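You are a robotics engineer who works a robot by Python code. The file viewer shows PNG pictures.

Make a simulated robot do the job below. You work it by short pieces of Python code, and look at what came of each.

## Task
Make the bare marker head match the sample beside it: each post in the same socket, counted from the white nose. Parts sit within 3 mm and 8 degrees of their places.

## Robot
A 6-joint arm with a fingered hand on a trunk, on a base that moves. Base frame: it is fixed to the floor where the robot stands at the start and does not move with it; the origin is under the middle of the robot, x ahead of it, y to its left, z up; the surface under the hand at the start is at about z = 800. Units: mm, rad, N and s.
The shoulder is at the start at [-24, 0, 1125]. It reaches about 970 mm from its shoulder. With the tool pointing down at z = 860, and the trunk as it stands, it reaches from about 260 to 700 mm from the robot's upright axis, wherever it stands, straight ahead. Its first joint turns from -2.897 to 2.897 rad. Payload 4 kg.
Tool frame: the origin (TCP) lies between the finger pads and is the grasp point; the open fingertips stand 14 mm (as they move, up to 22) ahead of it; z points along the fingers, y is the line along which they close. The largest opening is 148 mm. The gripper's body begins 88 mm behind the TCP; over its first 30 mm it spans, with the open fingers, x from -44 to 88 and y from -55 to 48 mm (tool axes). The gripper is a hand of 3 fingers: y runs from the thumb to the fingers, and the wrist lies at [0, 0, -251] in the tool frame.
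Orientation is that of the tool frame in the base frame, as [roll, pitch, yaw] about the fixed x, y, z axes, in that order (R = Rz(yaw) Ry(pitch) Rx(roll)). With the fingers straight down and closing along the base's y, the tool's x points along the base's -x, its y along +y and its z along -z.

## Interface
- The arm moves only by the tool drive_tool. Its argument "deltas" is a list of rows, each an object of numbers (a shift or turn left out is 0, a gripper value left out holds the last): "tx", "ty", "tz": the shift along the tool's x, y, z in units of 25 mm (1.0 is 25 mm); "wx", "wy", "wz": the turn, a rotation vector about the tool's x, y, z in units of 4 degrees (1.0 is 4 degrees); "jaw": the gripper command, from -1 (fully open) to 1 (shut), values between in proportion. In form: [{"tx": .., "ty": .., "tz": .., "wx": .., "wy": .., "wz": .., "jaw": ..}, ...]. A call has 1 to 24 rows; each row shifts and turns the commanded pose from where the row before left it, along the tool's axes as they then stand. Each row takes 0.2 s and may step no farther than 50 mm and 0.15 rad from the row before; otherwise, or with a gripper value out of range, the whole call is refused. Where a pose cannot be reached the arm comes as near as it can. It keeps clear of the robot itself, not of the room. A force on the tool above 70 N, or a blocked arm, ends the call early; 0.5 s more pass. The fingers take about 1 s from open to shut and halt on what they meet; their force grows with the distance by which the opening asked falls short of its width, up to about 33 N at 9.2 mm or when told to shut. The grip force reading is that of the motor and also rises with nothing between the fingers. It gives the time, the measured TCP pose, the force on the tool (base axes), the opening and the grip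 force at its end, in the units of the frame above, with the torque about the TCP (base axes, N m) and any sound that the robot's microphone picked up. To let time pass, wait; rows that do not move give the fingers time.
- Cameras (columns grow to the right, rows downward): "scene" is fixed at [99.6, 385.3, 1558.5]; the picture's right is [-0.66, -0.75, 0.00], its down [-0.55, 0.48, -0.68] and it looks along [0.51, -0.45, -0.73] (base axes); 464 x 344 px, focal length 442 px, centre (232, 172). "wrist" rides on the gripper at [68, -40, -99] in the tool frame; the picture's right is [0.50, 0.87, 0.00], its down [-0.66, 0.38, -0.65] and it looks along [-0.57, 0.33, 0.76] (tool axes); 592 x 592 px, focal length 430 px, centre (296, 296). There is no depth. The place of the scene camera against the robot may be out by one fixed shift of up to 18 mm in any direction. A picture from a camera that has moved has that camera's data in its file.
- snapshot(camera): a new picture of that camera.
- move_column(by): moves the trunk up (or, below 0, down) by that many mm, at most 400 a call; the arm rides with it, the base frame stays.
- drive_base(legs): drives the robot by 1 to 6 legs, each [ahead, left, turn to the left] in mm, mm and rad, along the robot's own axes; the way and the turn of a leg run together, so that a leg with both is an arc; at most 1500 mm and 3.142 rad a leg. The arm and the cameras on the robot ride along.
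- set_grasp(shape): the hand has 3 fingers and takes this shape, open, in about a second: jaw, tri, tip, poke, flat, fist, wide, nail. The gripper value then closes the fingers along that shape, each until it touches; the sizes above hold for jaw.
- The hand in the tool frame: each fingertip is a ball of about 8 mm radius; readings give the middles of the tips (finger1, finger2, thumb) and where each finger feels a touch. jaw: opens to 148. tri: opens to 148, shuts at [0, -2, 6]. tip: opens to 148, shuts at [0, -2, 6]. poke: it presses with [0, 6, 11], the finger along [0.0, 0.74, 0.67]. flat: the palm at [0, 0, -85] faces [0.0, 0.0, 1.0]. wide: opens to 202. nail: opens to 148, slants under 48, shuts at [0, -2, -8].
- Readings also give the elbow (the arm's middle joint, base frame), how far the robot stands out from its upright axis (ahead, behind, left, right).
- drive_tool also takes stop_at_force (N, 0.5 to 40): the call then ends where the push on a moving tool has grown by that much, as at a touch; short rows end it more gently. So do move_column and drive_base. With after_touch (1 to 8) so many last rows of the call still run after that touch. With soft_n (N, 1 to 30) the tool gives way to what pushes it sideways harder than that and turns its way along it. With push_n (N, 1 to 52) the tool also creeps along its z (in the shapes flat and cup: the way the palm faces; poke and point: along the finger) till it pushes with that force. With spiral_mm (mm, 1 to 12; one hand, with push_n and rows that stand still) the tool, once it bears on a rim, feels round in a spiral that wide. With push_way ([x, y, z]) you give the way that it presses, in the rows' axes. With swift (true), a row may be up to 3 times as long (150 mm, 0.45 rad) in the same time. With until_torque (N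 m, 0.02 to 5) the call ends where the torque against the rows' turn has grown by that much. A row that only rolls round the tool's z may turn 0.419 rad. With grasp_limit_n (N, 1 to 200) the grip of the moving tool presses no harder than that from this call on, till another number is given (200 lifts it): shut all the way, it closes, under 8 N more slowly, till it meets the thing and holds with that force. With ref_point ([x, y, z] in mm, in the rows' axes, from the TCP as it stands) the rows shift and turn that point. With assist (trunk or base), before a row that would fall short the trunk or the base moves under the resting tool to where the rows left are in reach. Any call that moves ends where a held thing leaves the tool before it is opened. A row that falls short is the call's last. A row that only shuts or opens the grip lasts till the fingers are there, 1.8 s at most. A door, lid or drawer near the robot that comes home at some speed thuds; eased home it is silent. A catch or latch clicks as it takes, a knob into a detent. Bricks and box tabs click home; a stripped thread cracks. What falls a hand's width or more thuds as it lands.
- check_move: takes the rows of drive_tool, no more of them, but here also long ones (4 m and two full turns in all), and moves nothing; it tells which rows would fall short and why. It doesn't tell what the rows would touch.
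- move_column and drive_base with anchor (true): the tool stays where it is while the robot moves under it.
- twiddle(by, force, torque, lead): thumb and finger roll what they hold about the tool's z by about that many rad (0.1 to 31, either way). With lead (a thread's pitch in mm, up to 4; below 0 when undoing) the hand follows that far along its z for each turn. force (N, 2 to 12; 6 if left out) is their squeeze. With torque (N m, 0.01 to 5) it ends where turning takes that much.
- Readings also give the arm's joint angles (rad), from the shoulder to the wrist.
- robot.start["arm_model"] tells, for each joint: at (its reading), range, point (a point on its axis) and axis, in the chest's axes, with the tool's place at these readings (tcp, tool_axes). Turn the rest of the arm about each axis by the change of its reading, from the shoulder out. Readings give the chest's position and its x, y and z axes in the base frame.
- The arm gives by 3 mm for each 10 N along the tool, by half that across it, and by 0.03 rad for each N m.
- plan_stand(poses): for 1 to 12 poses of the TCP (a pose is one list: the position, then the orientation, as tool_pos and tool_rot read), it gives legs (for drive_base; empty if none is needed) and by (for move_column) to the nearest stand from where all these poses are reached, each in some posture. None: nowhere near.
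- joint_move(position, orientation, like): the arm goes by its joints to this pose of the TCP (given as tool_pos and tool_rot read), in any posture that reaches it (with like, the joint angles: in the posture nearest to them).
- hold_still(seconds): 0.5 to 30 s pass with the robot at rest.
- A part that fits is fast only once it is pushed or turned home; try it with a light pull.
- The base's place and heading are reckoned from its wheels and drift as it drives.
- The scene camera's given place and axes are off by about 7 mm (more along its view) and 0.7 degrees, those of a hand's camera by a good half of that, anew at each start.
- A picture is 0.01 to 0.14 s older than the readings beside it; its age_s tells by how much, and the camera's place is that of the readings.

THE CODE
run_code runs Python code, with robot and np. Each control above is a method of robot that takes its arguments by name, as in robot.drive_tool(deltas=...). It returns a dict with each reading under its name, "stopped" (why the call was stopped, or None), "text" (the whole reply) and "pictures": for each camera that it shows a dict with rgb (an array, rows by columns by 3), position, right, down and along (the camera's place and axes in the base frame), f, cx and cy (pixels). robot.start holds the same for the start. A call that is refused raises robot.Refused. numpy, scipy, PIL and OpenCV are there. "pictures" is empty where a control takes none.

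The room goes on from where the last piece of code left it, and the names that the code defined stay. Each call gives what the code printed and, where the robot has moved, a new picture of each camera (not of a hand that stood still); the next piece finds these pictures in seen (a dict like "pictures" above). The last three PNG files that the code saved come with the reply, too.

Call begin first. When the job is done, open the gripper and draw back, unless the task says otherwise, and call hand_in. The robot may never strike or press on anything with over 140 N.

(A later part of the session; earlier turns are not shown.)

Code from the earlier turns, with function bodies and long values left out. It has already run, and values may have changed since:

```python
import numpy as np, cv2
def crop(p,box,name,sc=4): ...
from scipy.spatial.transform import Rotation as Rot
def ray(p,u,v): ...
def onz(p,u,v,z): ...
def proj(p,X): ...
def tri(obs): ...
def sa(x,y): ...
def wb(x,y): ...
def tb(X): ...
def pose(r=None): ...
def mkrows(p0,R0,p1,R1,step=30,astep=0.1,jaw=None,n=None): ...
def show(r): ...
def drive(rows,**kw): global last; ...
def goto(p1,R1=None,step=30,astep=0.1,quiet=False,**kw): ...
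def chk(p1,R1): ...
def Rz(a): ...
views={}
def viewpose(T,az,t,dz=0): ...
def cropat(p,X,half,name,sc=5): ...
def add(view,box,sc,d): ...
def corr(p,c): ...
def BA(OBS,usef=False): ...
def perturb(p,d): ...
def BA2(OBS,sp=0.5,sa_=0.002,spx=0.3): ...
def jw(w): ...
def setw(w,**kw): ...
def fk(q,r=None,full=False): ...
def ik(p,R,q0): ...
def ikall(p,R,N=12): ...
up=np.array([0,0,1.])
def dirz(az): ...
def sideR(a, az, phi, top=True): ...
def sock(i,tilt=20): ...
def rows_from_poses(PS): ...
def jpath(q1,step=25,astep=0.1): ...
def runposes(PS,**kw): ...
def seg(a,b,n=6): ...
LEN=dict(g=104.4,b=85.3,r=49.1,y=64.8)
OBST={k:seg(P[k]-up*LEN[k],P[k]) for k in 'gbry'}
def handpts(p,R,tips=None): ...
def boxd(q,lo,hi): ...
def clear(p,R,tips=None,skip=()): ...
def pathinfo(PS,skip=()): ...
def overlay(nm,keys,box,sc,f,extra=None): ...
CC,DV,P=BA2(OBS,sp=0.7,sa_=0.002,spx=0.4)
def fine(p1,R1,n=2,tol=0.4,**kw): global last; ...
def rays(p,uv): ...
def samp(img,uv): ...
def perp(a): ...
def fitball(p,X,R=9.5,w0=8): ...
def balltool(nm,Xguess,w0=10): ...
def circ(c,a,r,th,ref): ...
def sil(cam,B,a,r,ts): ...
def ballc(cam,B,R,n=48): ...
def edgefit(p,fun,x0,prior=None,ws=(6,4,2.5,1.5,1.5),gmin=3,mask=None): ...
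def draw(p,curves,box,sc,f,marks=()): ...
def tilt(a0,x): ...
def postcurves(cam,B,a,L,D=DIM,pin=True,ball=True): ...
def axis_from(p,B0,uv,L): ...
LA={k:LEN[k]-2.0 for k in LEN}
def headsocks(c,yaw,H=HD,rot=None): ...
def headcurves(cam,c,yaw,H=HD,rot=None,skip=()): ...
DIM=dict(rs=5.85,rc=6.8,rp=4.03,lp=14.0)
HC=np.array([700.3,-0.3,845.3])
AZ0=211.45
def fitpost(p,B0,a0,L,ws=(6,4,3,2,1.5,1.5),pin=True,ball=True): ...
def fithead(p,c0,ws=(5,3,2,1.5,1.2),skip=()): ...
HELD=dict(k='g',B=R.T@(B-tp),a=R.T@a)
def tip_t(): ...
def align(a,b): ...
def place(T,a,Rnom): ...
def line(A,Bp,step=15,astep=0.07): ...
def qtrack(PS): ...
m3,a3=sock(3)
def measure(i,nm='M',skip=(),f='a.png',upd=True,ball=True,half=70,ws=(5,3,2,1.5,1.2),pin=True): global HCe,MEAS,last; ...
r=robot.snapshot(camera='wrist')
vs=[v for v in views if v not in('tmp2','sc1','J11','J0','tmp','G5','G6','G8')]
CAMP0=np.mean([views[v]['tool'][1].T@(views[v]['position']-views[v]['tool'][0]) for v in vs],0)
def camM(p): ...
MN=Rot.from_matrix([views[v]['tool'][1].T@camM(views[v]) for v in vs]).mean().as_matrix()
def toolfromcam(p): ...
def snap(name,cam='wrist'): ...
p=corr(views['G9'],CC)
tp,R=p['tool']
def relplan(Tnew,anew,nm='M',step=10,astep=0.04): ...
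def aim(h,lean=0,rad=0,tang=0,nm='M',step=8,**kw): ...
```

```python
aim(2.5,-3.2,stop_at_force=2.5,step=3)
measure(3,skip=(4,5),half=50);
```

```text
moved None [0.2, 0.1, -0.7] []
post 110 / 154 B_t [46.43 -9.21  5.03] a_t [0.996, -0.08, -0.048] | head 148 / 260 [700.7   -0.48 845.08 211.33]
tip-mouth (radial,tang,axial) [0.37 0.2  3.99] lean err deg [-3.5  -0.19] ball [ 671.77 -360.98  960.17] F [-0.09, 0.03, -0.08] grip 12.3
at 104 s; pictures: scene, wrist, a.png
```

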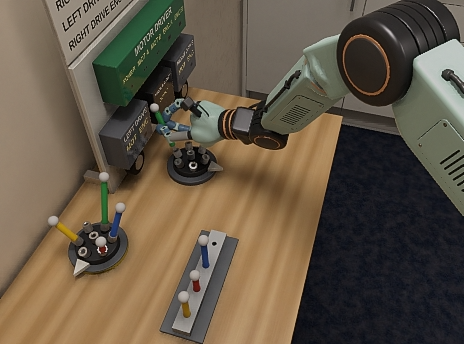

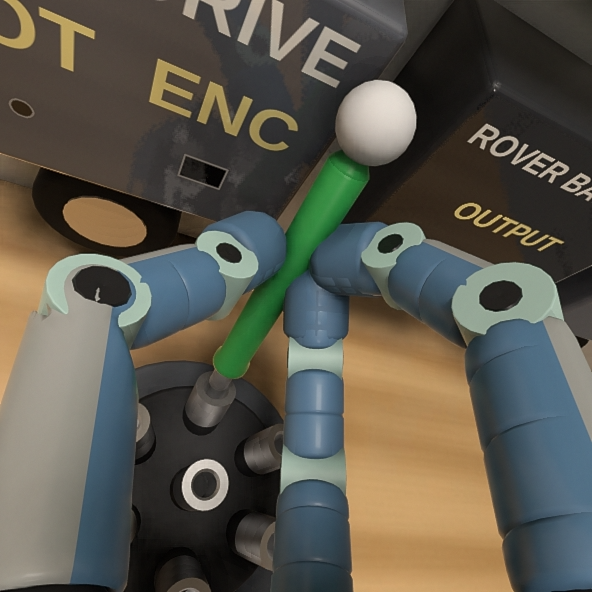

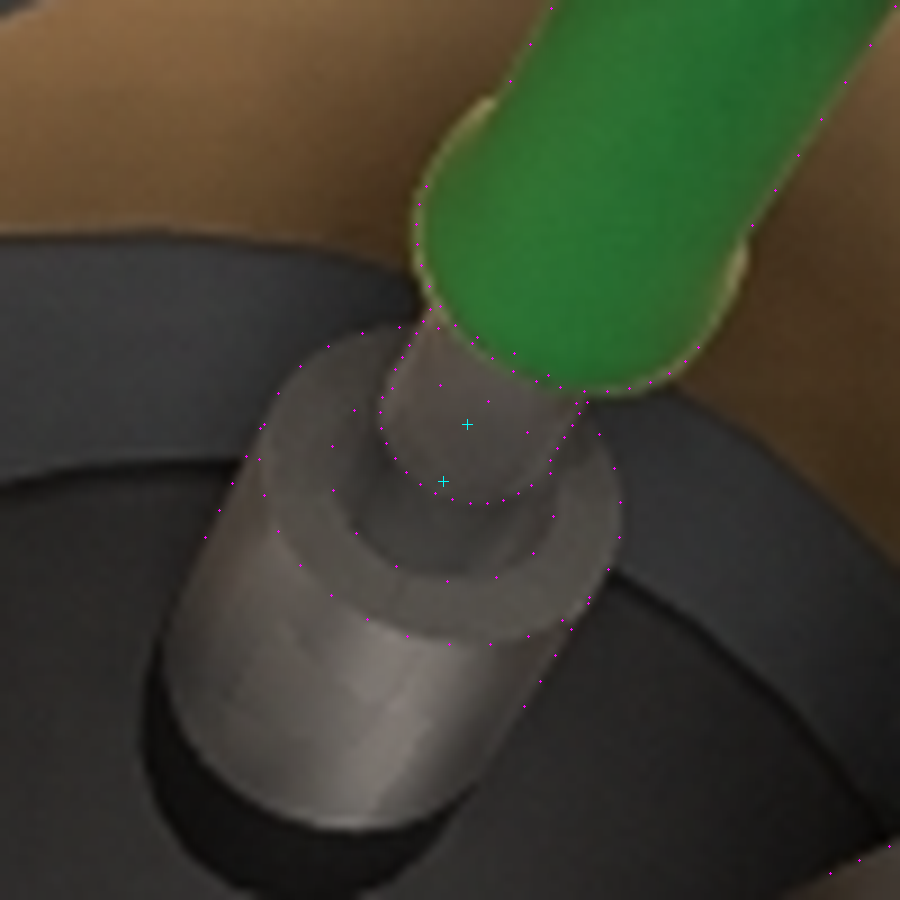

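```python
r=aim(-4,-3.0,rad=0.2,tang=0.2,stop_at_force=3,step=1)
print(r['text'])
measure(3,skip=(4,5,0,1),half=50,pin=False);
```

```text
moved None [0.1, -0.3, -0.5] []
clock: 106.2
tool_pos: [743.9, 21.6, 910.2]
tool_rot: [-3.018, -1.223, 0.296]
wrist_force: [0.1, -0.3, -0.5]
wrist_torque: [0.02, -0.04, 0.02]
grip_width: 12.3
grip_force: 15.6
shape: jaw
fingertips: [[8.4, 5.2, 2.5], [-3.0, 5.0, 3.6], [-0.7, -16.5, 5.2]]
touch: [-, -, [-0.6, -11.3, 6.8]]
joint angles: [0.134, 0.942, 0.0, 1.522, -0.78, -0.803, 2.028]
elbow: [317.8, -44.2, 1268.9]
joints allow a turn about the tool's z of: [0.873, -4.887]
trunk travel left (down, up): [-275.0, 42.0]
robot x, y, heading: [0.2, -1.0, -0.002]
stands out: [763.0, 278.0, 346.0, 260.0]
chest position: [-54.2, -0.8, 1130.0]
chest axes: [[0.9912, 0.0, -0.1323], [0.0, 1.0, 0.0], [0.1323, 0.0, 0.9912]]
post 88 / 128 B_t [46.43 -8.86  5.42] a_t [0.997, -0.071, -0.038] | head 101 / 156 [700.72  -0.37 845.36 211.43]
tip-mouth (radial,tang,axial) [-0.83  0.08 -6.  ] lean err deg [-2.45 -0.55] ball [ 669.25 -361.71  950.91] F [0.1, -0.05, -0.17] grip 12.3
at 107 s; pictures: scene, wrist, a.png
```

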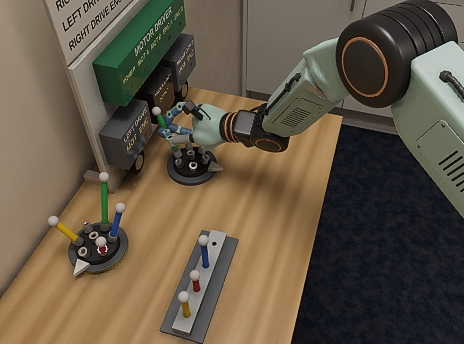

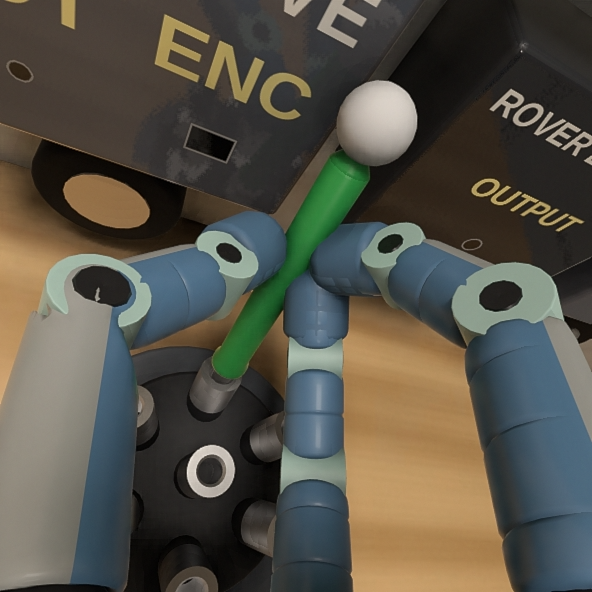

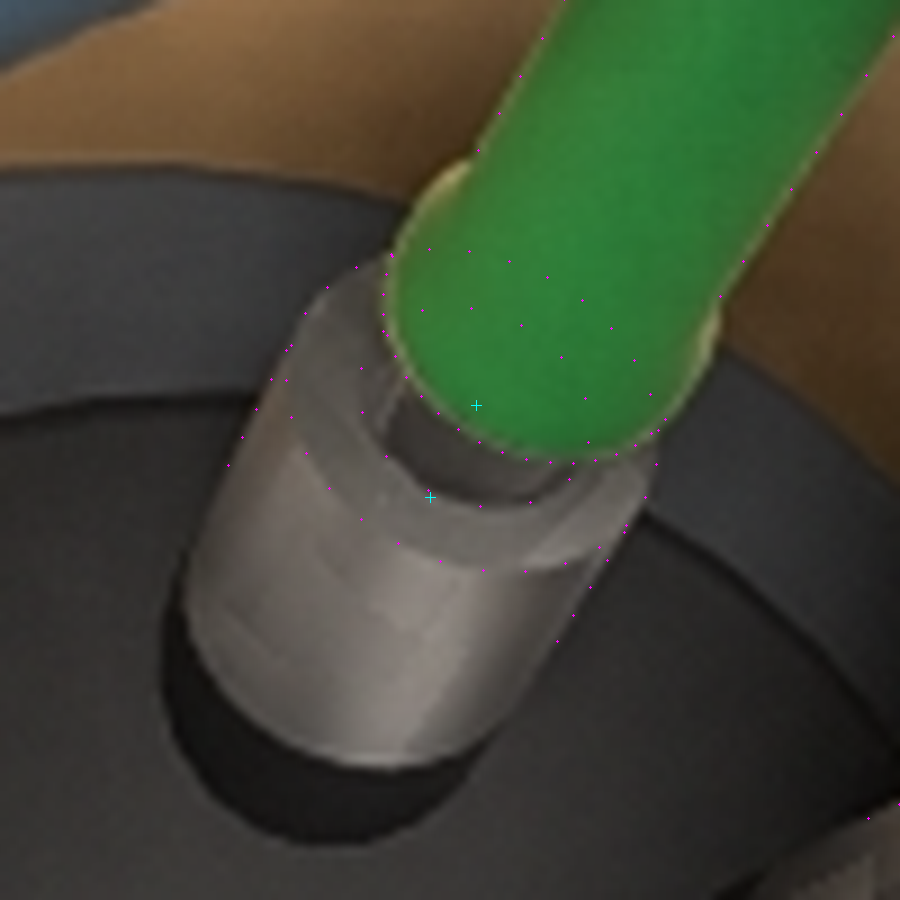

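```python
r=aim(-8,-0.6,rad=-0.5,tang=0.1,stop_at_force=4,step=1)
measure(3,skip=(4,5,0,1),half=50,pin=False);
r=aim(-16,-0.3,rad=-0.4,tang=0.1,stop_at_force=5,step=1)
print(r['text'])
measure(3,skip=(4,5,0,1),half=50,pin=False);
```

```text
moved None [-1.1, -0.3, 0.2] []
post 86 / 128 B_t [46.46 -8.66  5.8 ] a_t [0.997, -0.068, -0.031] | head 95 / 156 [701.56  -0.86 845.24 211.35]
tip-mouth (radial,tang,axial) [-1.09 -0.04 -7.98] lean err deg [ 0.04 -0.24] ball [ 673.47 -362.08  947.47] F [-0.14, 0.08, -0.12] grip 12.3
moved None [0.5, 0.6, 3.1] []
clock: 110.6
tool_pos: [742.6, 21.0, 901.6]
tool_rot: [-3.074, -1.207, 0.355]
wrist_force: [0.5, 0.6, 3.1]
wrist_torque: [0.06, -0.03, 0.01]
grip_width: 12.3
grip_force: 16.1
shape: jaw
fingertips: [[8.4, 5.2, 2.5], [-2.0, 5.5, 3.9], [-0.7, -16.5, 5.2]]
touch: [-, -, [0.3, -10.6, 6.9]]
joint angles: [0.133, 0.951, 0.0, 1.517, -0.787, -0.785, 2.014]
elbow: [322.8, -44.5, 1270.3]
joints allow a turn about the tool's z of: [0.873, -4.887]
trunk travel left (down, up): [-275.0, 42.0]
robot x, y, heading: [0.2, -1.0, -0.002]
stands out: [763.0, 278.0, 346.0, 260.0]
chest position: [-54.4, -0.7, 1130.0]
chest axes: [[0.9912, 0.0, -0.132], [-0.0001, 1.0, -0.0001], [0.132, 0.0001, 0.9912]]
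post 88 / 128 B_t [46.87 -8.78  5.71] a_t [0.997, -0.068, -0.037] | head 85 / 156 [701.47  -1.36 845.05 211.32]
tip-mouth (radial,tang,axial) [  0.     0.01 -13.05] lean err deg [-0.87  0.17] ball [ 670.28 -361.61  943.04] F [0.97, 1.29, 2.98] grip 12.3
at 111 s; pictures: scene, wrist, a.png
```

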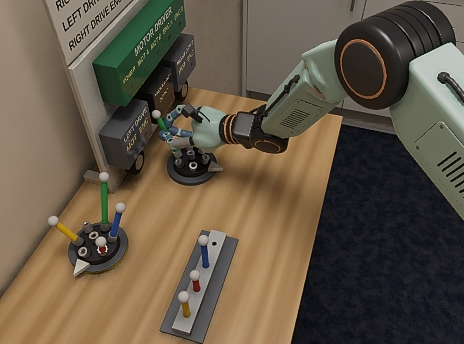

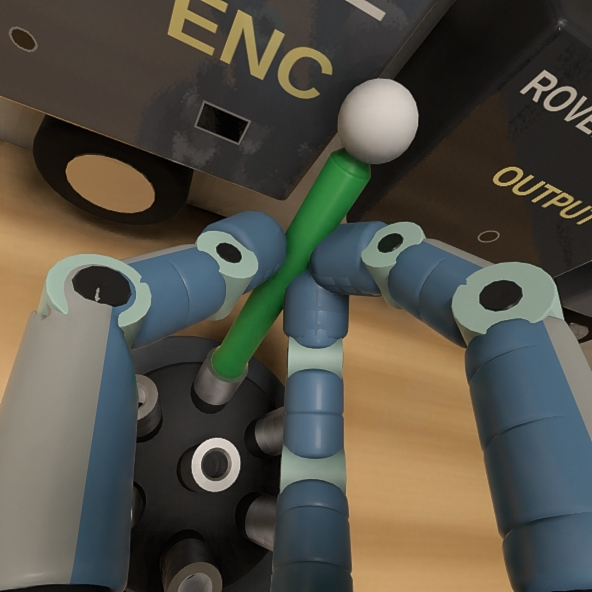

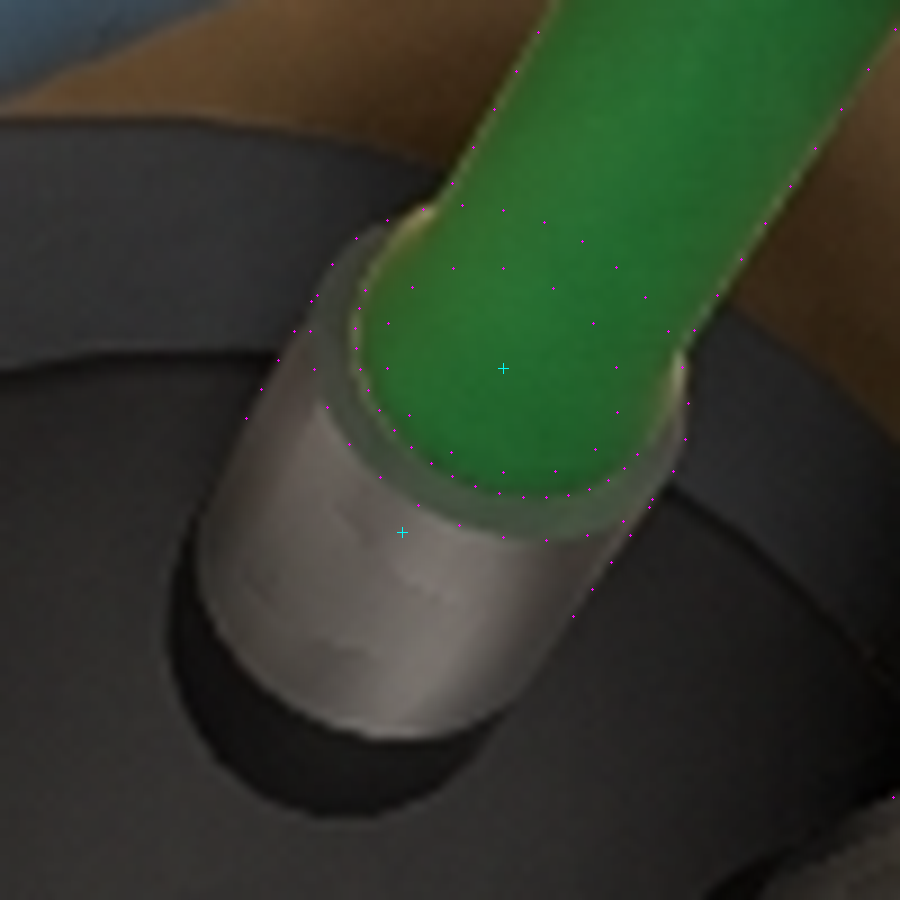

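```python
def relmove(d,step=1,**kw):
    R=pose()[1];d=np.array(d,float);N=int(max(1,np.ceil(np.linalg.norm(d)/step)));t=R.T@d/N/25
    return drive([dict(tx=float(t[0]),ty=float(t[1]),tz=float(t[2])) for _ in range(N)],**kw)
KNOWN=('clock','tool_pos','tool_rot','wrist_','grip_','shape','fingertips','touch','joint','elbow','trunk','robot x','stands','chest','mean force')
def extra(r):return [l for l in r['text'].split('\n') if not l.startswith(KNOWN)]
ax=MEAS['ax']
for i in range(4):
    r=relmove(-ax*1.0,step=0.5,stop_at_force=8);e=extra(r)
    last=robot.hold_still(seconds=0.5);F=np.array(last['mean force']);print(e,MEAS['F'].T@F,last['tool_pos'],last['fingertips'])
    if F@ax>9:break
measure(3,skip=(4,5,0,1),half=50,pin=False);
```

```text
[] [0.09 0.54 6.54] [742.7, 20.9, 901.2] [[8.4, 5.2, 2.5], [-2.0, 5.5, 3.9], [-0.7, -16.5, 5.2]]
[] [0.53 0.31 6.21] [742.7, 20.9, 901.2] [[8.4, 5.2, 2.5], [-2.0, 5.5, 3.9], [-0.7, -16.5, 5.2]]
[] [0.4  0.6  8.33] [743.6, 21.3, 901.1] [[9.2, 4.0, 3.0], [-2.0, 5.5, 3.9], [-0.7, -16.5, 5.2]]
[] [-0.35 -0.21 10.45] [743.5, 21.6, 900.8] [[9.2, 4.0, 3.0], [-2.0, 5.5, 3.9], [-0.7, -16.5, 5.2]]
post 81 / 128 B_t [47.7  -9.36  6.56] a_t [0.997, -0.072, 0.004] | head 91 / 156 [701.37  -1.11 845.33 211.49]
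tip-mouth (radial,tang,axial) [ -2.74   0.95 -13.1 ] lean err deg [1.35 0.19] ball [ 671.43 -360.25  943.03] F [2.65, 1.54, 9.87] grip 12.3
at 116 s; pictures: scene, wrist, a.png
```

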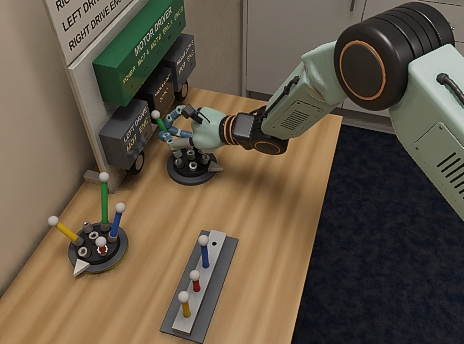

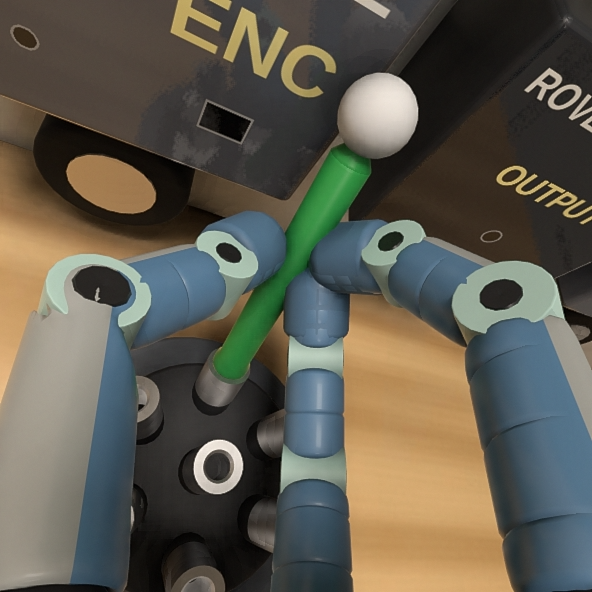

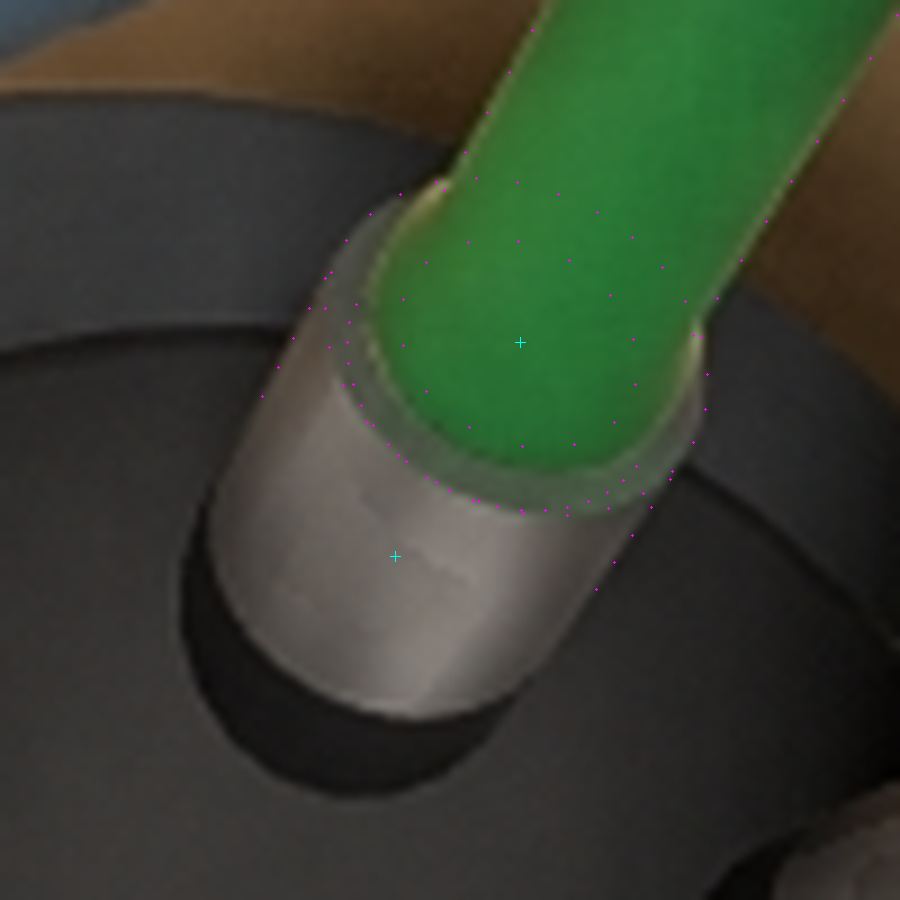

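```python
for i in range(6):
    r=relmove(ax*1.0,step=0.5,stop_at_force=12);e=extra(r)
    last=robot.hold_still(seconds=0.5);F=np.array(last['mean force']);print(e,MEAS['F'].T@F,last['tool_pos'])
    if F@ax<-2.5:break
snap('M2');p=corr(views['M2'],CC);tp,R=p['tool'];print(tb(balltool('M2',tp+R@HELD['B'])[0]))
crop(views['M2'],(175,320,275,420),'a.png',9)
```

```text
[] [-0.34 -0.15  8.55] [743.4, 21.7, 900.9]
[] [0.37 0.14 6.31] [743.6, 21.4, 901.1]
[] [0.13 0.03 6.94] [743.6, 21.4, 901.1]
[] [-0.02  0.1   4.34] [743.9, 21.6, 901.3]
[] [0.21 0.28 2.66] [743.1, 21.0, 901.7]
[] [0.34 0.39 0.93] [743.5, 21.6, 902.3]
[ 670.99 -360.65  943.97]
at 123 s; pictures: scene, wrist, a.png
```

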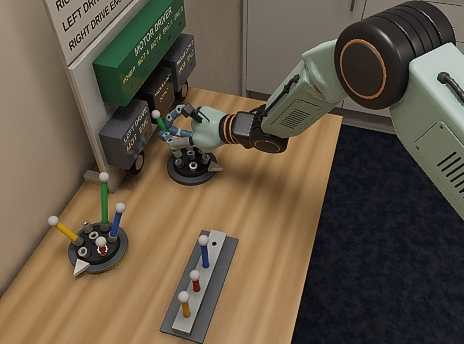

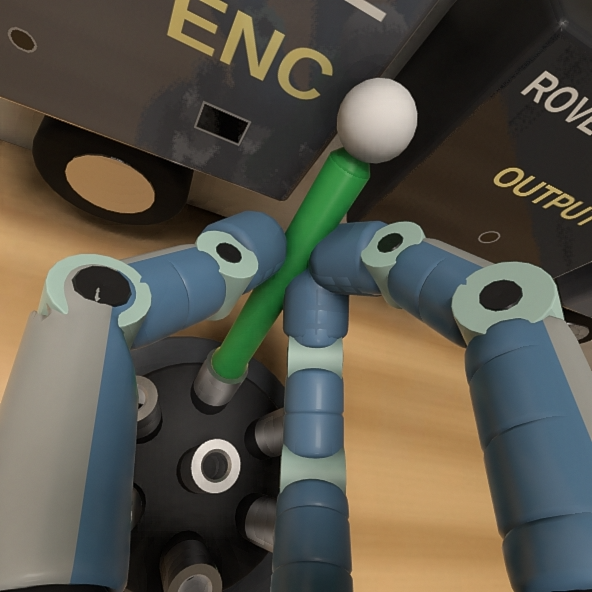

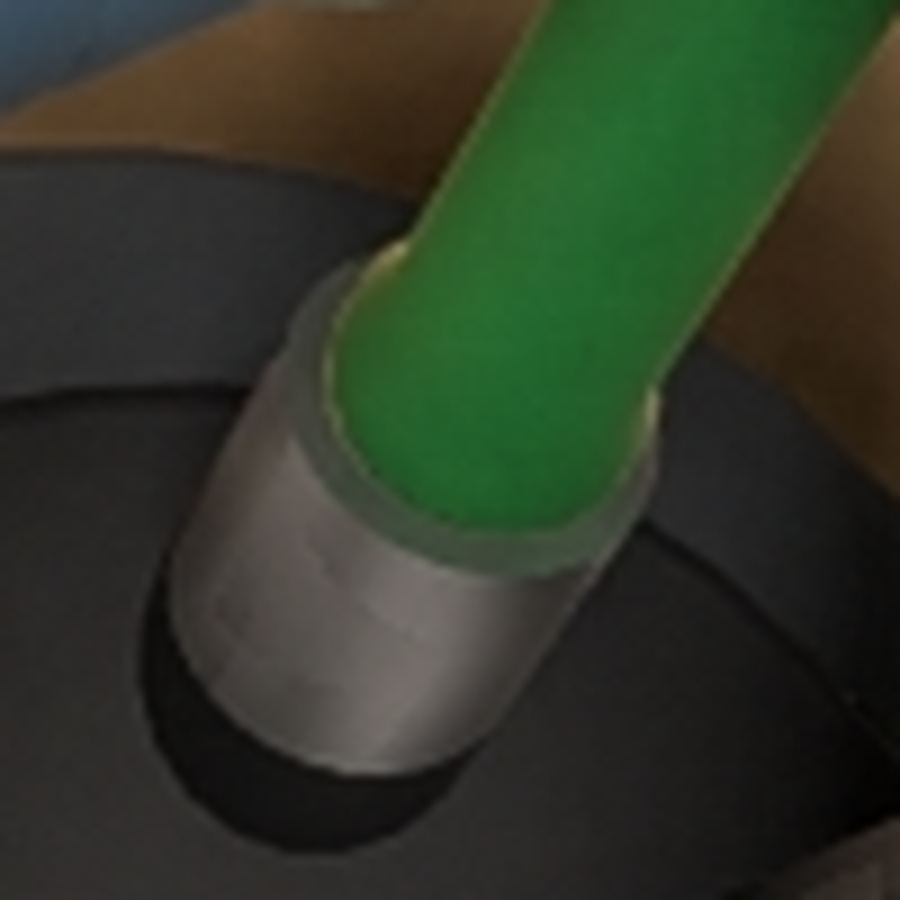

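```python
for i in range(3):
    r=relmove(ax*1.0,step=0.5,stop_at_force=6);e=extra(r)
    last=robot.hold_still(seconds=0.5);F=np.array(last['mean force']);print(e,MEAS['F'].T@F,last['tool_pos'])
    if F@ax<-2.5:break
snap('M2');p=corr(views['M2'],CC);tp,R=p['tool'];print(tb(balltool('M2',tp+R@HELD['B'])[0]))
crop(views['M2'],(175,320,275,420),'a.png',9)
```

```text
[] [-0.47 -0.3  -0.3 ] [745.0, 20.9, 901.6]
[] [ 0.32  0.06 -0.19] [743.4, 23.1, 902.6]
[] [0.21 0.59 0.26] [743.8, 21.8, 903.8]
[ 672.5  -362.16  944.37]
at 127 s; pictures: scene, wrist, a.png
```

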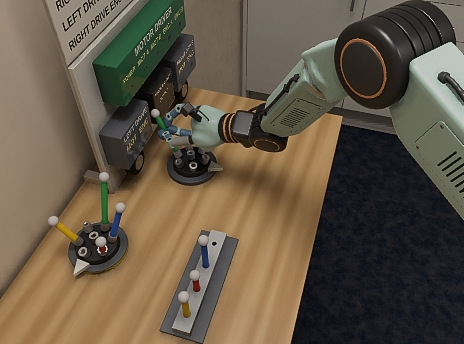

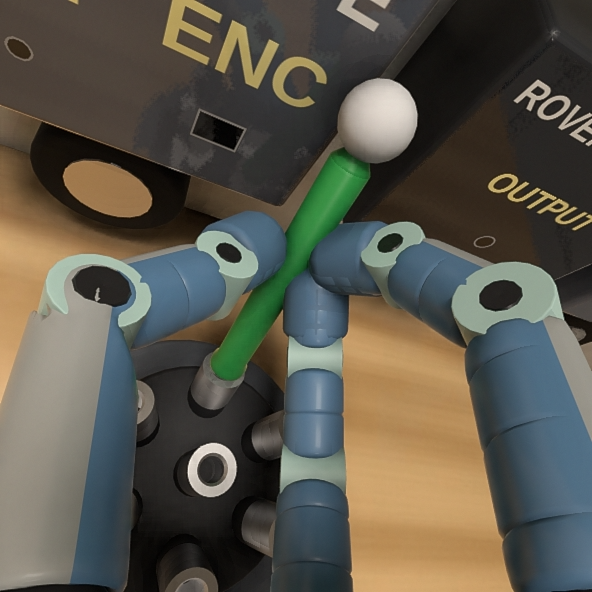

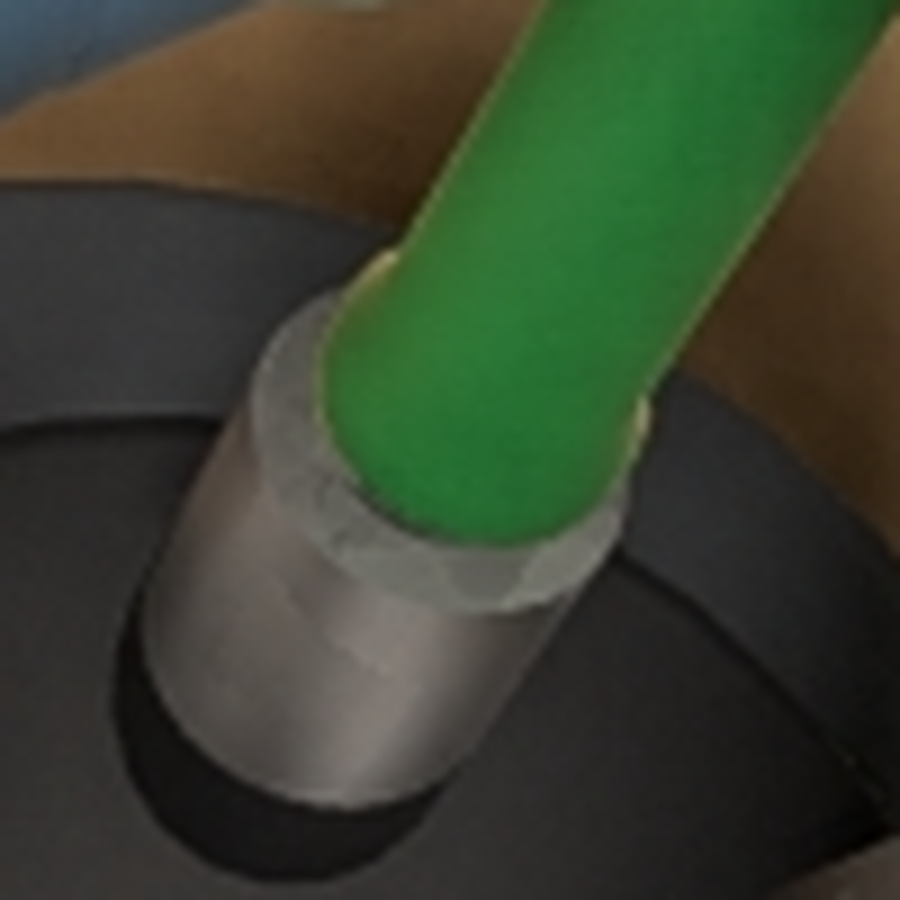

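```python
for i in range(7):
    r=relmove(-ax*1.0,step=0.5,stop_at_force=6)
    last=robot.hold_still(seconds=0.5);F=np.array(last['mean force']);print(MEAS['F'].T@F)
    if F@ax>2.5:break
r=relmove(ax*1.0,step=0.5)
r=setw(20);print(extra(r),r['wrist_force'],r['fingertips'])
r=setw(34);last=robot.hold_still(seconds=0.5);print(last['mean force'],last['fingertips'],last.get('touch'))
snap('M3');crop(views['M3'],(175,320,275,420),'a.png',9)
R=pose()[1]
r=relmove(-R[:,2]*45,step=5,stop_at_force=3);print(r['stopped'],r['wrist_force'])
last=robot.hold_still(seconds=0.5);snap('M4')
for v in('M3','M4'):print(tb(balltool(v,m3+a3*104.4)[0]))
```

```text
[-0.13  0.14 -0.31]
[-0.02  0.39 -0.13]
[-0.24  0.08  1.77]
[ 0.06 -0.04  2.8 ]
[] [-0.2, -0.5, 1.0] [[14.4, 8.4, 6.3], [-13.3, 8.8, 5.8], [0.9, -18.4, 5.7]]
[0.42, 0.01, -0.05] [[21.7, 12.2, 5.7], [-21.2, 12.0, 6.2], [0.1, -24.3, 6.4]] None
None [-0.5, 0.5, 0.4]
[ 676.63 -360.8   942.45]
[ 676.13 -360.67  941.1 ]
at 137 s; pictures: scene, wrist, a.png
```

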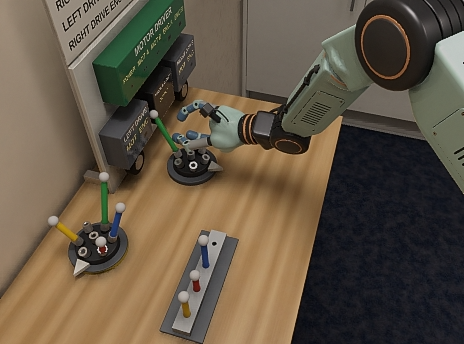

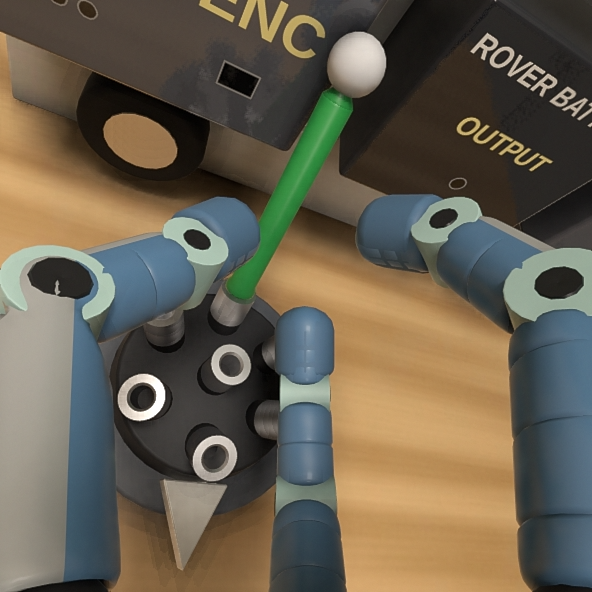

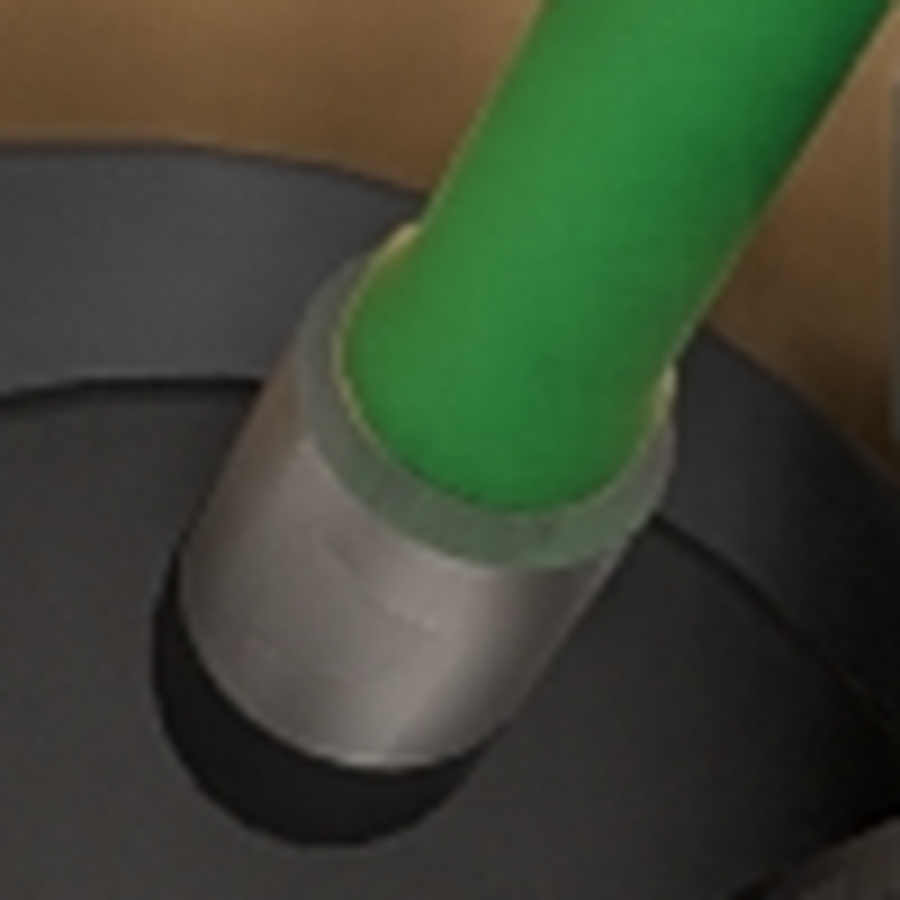

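```python
OBST['Bg']=seg(m3,m3+sock(3,22.5)[1]*104.4,12)
OBST['head']=[m-a*4 for m,a in headsocks(HC,AZ0)]+[m-a*4+[0,0,.1] for m,a in headsocks(HC,AZ0)][:1]
OBST['head']=[o+up*2 for o in OBST['head']]
T34=[[21.7,12.2,6],[-21.2,12,6],[0,-24.3,6]];T12=[[9,5.5,4],[-5,5,4],[0,-16.5,5.5]]
m2,a2=sock(2)
for phi in(86,78):
  for az in(5,15,25,35):
    R=sideR(a2,az,phi);p=m2+a2*50-R@np.array([0,-4.3,5.5])
    H=handpts(p,R,T34)
    dd={k:round(min(np.linalg.norm(q-o)-r-(9 if k=='head' else 6) for o in OBST[k] for q,r in H)) for k in('Bg','head')}
    print(phi,az,dd,round(clear(p,R,T34)['board']),ik(p,R,last['joint angles']))
B0r=P['b']-up*LEN['b']
for az in(31,42,50):
    R=sideR(up,az,80);p=B0r+up*50-R@np.array([0,-4.3,5.5]);print(az,clear(p,R,T34,skip=('b',)),ik(p,R,[0.2,1,0,2.2,-0.9,-1.6,1.45]))
```

```text
86 5 {'Bg': 18, 'head': 5} 41 (array([ 0.12,  0.95,  0.  ,  1.59, -0.39, -0.78,  1.99]), np.float64(1.9320262409348396e-13))
86 15 {'Bg': 21, 'head': 8} 44 (array([ 0.2 ,  0.99,  0.  ,  1.51, -0.71, -0.86,  2.19]), np.float64(2.899277216339015e-12))
86 25 {'Bg': 23, 'head': 11} 46 (array([ 0.26,  1.06,  0.  ,  1.39, -0.98, -0.96,  2.36]), np.float64(1.2850777190168768e-13))
86 35 {'Bg': 26, 'head': 16} 43 (array([ 0.3 ,  1.15,  0.  ,  1.21, -1.19, -1.08,  2.52]), np.float64(1.1092895725610631e-13))
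78 5 {'Bg': 19, 'head': 10} 41 (array([ 0.13,  0.9 ,  0.  ,  1.55, -0.55, -0.58,  2.13]), np.float64(6.181813449928448e-13))
78 15 {'Bg': 21, 'head': 13} 44 (array([ 0.2 ,  0.95,  0.  ,  1.48, -0.9 , -0.7 ,  2.36]), np.float64(1.2736725899292195e-13))
78 25 {'Bg': 23, 'head': 16} 43 (array([ 0.26,  1.02,  0.  ,  1.35, -1.17, -0.84,  2.53]), np.float64(1.1803911848762806e-13))
78 35 {'Bg': 26, 'head': 18} 40 (array([ 0.3 ,  1.11,  0.  ,  1.18, -1.37, -0.99,  2.68]), np.float64(4.655053735687848e-13))
31 {'board': np.float64(227.25304052714742), 'z': np.float64(824.8596350991688), 'posts': (np.float64(2.5646350581673225), 'r')} (array([-0.04,  0.98,  0.  ,  2.36, -0.5 , -1.69,  1.41]), np.float64(6.182575690053023e-13))
42 {'board': np.float64(225.081629310038), 'z': np.float64(824.8596350991688), 'posts': (np.float64(9.345147850005834), 'r')} (array([ 0.08,  0.97,  0.  ,  2.28, -0.8 , -1.57,  1.41]), np.float64(2.862821744412914e-13))
50 {'board': np.float64(223.83525146189896), 'z': np.float64(824.8596350991688), 'posts': (np.float64(11.60635790633015), 'r')} (array([ 0.14,  0.96,  0.  ,  2.2 , -1.  , -1.49,  1.45]), np.float64(4.1464271437742316e-13))
at 137 s; pictures: none, as the robot has not moved
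```

```python
def chain(*W,step=15,astep=0.07):
    PS=[W[0]]
    for a,b in zip(W[:-1],W[1:]):PS+=line(a,b,step,astep)[1:]
    return PS
Rb=sideR(up,48,82);pb=B0r+up*50-Rb@np.array([0,-4.3,5.5])
A0=pose()
PS=chain(A0,(A0[0]-A0[1][:,2]*50+up*15,A0[1]),(pb-Rb[:,2]*60+up*75,Rb),(pb-Rb[:,2]*40,Rb),(pb-Rb[:,2]*25,Rb))
info=pathinfo(PS);print(info,qtrack(PS))
assert info['posts'][0]>3 and info['z']>820
runposes(PS);last=robot.hold_still(seconds=0.5);snap('Bl1')
print(balltool('Bl1',P['b']),P['b'])
```

```text
{'n': 30, 'board': 59, 'z': 827, 'posts': (np.float64(9.970704316360983), 'b')} {'err': np.float64(0.0), 'maxstep': np.float64(0.05), 'end': array([ 0.19,  0.98,  0.  ,  2.25, -1.02, -1.57,  1.39])}
{'stopped': None, 'clock': 143.5, 'tool_pos': [447.5, 121.3, 880.0], 'tool_rot': [3.138, -1.432, 0.844], 'wrist_force': [0.1, -0.6, 0.1], 'wrist_torque': [-0.01, 0.03, -0.04], 'grip_width': 34.4, 'grip_force': 0.1}
[0.195, 0.974, 0.0, 2.26, -1.023, -1.569, 1.393]
(array([465.79, 144.32, 908.84]), array([33.23, -3.5 , 26.55]), np.int64(75)) [465.15 144.9  907.94]
at 144 s; pictures: scene, wrist
```

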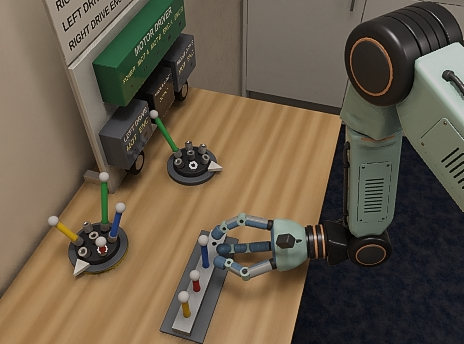

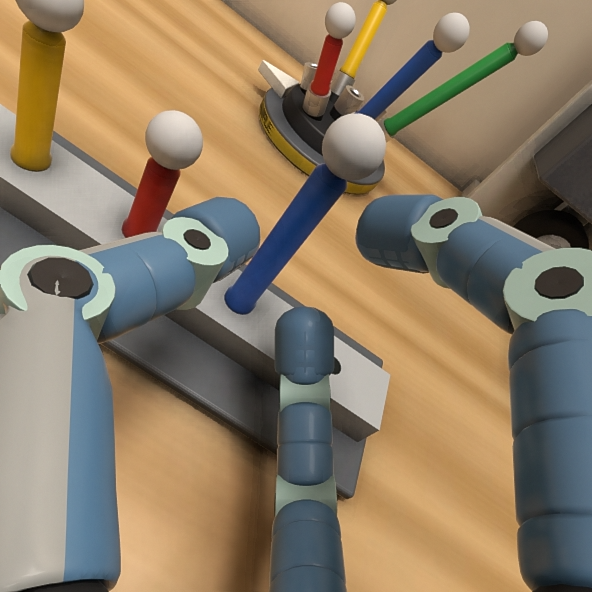

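```python
def approach(k,nm,hgrip,gt=np.array([0,-5.2,6.2])):
    global last
    X,_,n=balltool(nm,P[k]);tp,R=views[nm]['tool']
    d=X-up*(LEN[k]-hgrip)-(tp+R@gt);print('step',R.T@d,n)
    r=relmove(d,step=4,stop_at_force=3);print(r['stopped'],r['wrist_force'])
    last=robot.hold_still(seconds=0.5);snap('A2');X,Bt,n=balltool('A2',P[k]);tp,R=views['A2']['tool']
    print('grip point in tool',R.T@(X-up*(LEN[k]-hgrip)-tp),n);return X
def closeon(k,F=16):
    global last
    setw(24);drive([dict(jaw=1)],grasp_limit_n=6);last=robot.hold_still(seconds=0.7)
    print({j:last.get(j) for j in ['mean force','grip_width','grip_force','fingertips','touch']})
    drive([dict(jaw=1),{},{}],grasp_limit_n=F);last=robot.hold_still(seconds=0.7)
    print({j:last.get(j) for j in ['mean force','grip_width','grip_force','fingertips','touch']})
    snap('A3');print(balltool('A3',P[k],w0=16))
X=approach('b','Bl1',50)
closeon('b')
```

```text
step [-1.73  1.71 25.24] 75
None [0.2, 0.2, -0.4]
grip point in tool [ 0.98 -5.69  7.57] 84
{'mean force': [0.01, 0.08, -0.01], 'grip_width': 10.9, 'grip_force': 0.0, 'fingertips': [[5.4, 1.1, 5.1], [-7.1, 1.6, 5.1], [-0.2, -13.3, 3.9]], 'touch': None}
{'mean force': [-1.15, -0.84, 0.04], 'grip_width': 2.3, 'grip_force': 5.6, 'fingertips': [[6.1, 1.0, 5.8], [-6.3, 1.4, 6.3], [0.3, -12.1, 5.5]], 'touch': [None, None, [3.0, -9.2, 9.7]]}
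(array([503.14, 161.51, 887.93]), array([21.03, 10.71, 43.61]), np.int64(34))
at 151 s; pictures: scene, wrist
```

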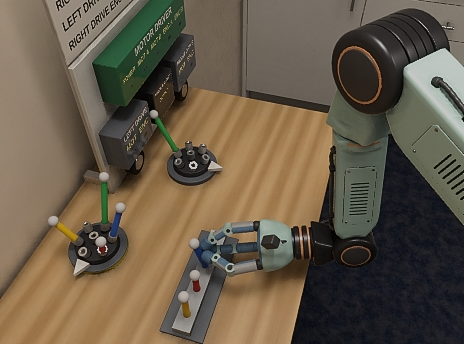

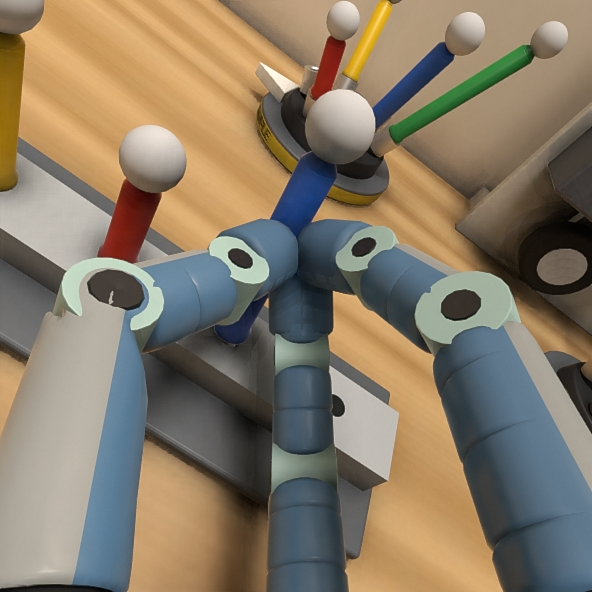

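```python
crop(views['A3'],(180,80,400,380),'a.png',4)
for w in (8,16,24,32):
    setw(w)
last=robot.hold_still(seconds=1);print({j:last.get(j) for j in ['mean force','grip_width','grip_force','fingertips','touch']})
snap('A4');print(balltool('A4',P['b'],w0=16),balltool('A2',P['b']))
crop(views['A4'],(180,80,400,380),'b.png',4)
crop(views['A2'],(180,80,400,380),'c.png',4)
```

```text
{'mean force': [0.28, 0.1, -0.1], 'grip_width': 31.8, 'grip_force': 0.1, 'fingertips': [[20.7, 12.3, 6.1], [-20.9, 12.1, 5.4], [-0.2, -24.0, 6.1]], 'touch': None}
(array([491.06, 156.41, 893.54]), array([24.86,  5.02, 30.41]), np.int64(29)) (array([465.78, 144.21, 908.38]), array([35.93, -5.69,  2.65]), np.int64(84))
at 155 s; pictures: scene, wrist, a.png, b.png, c.png
```

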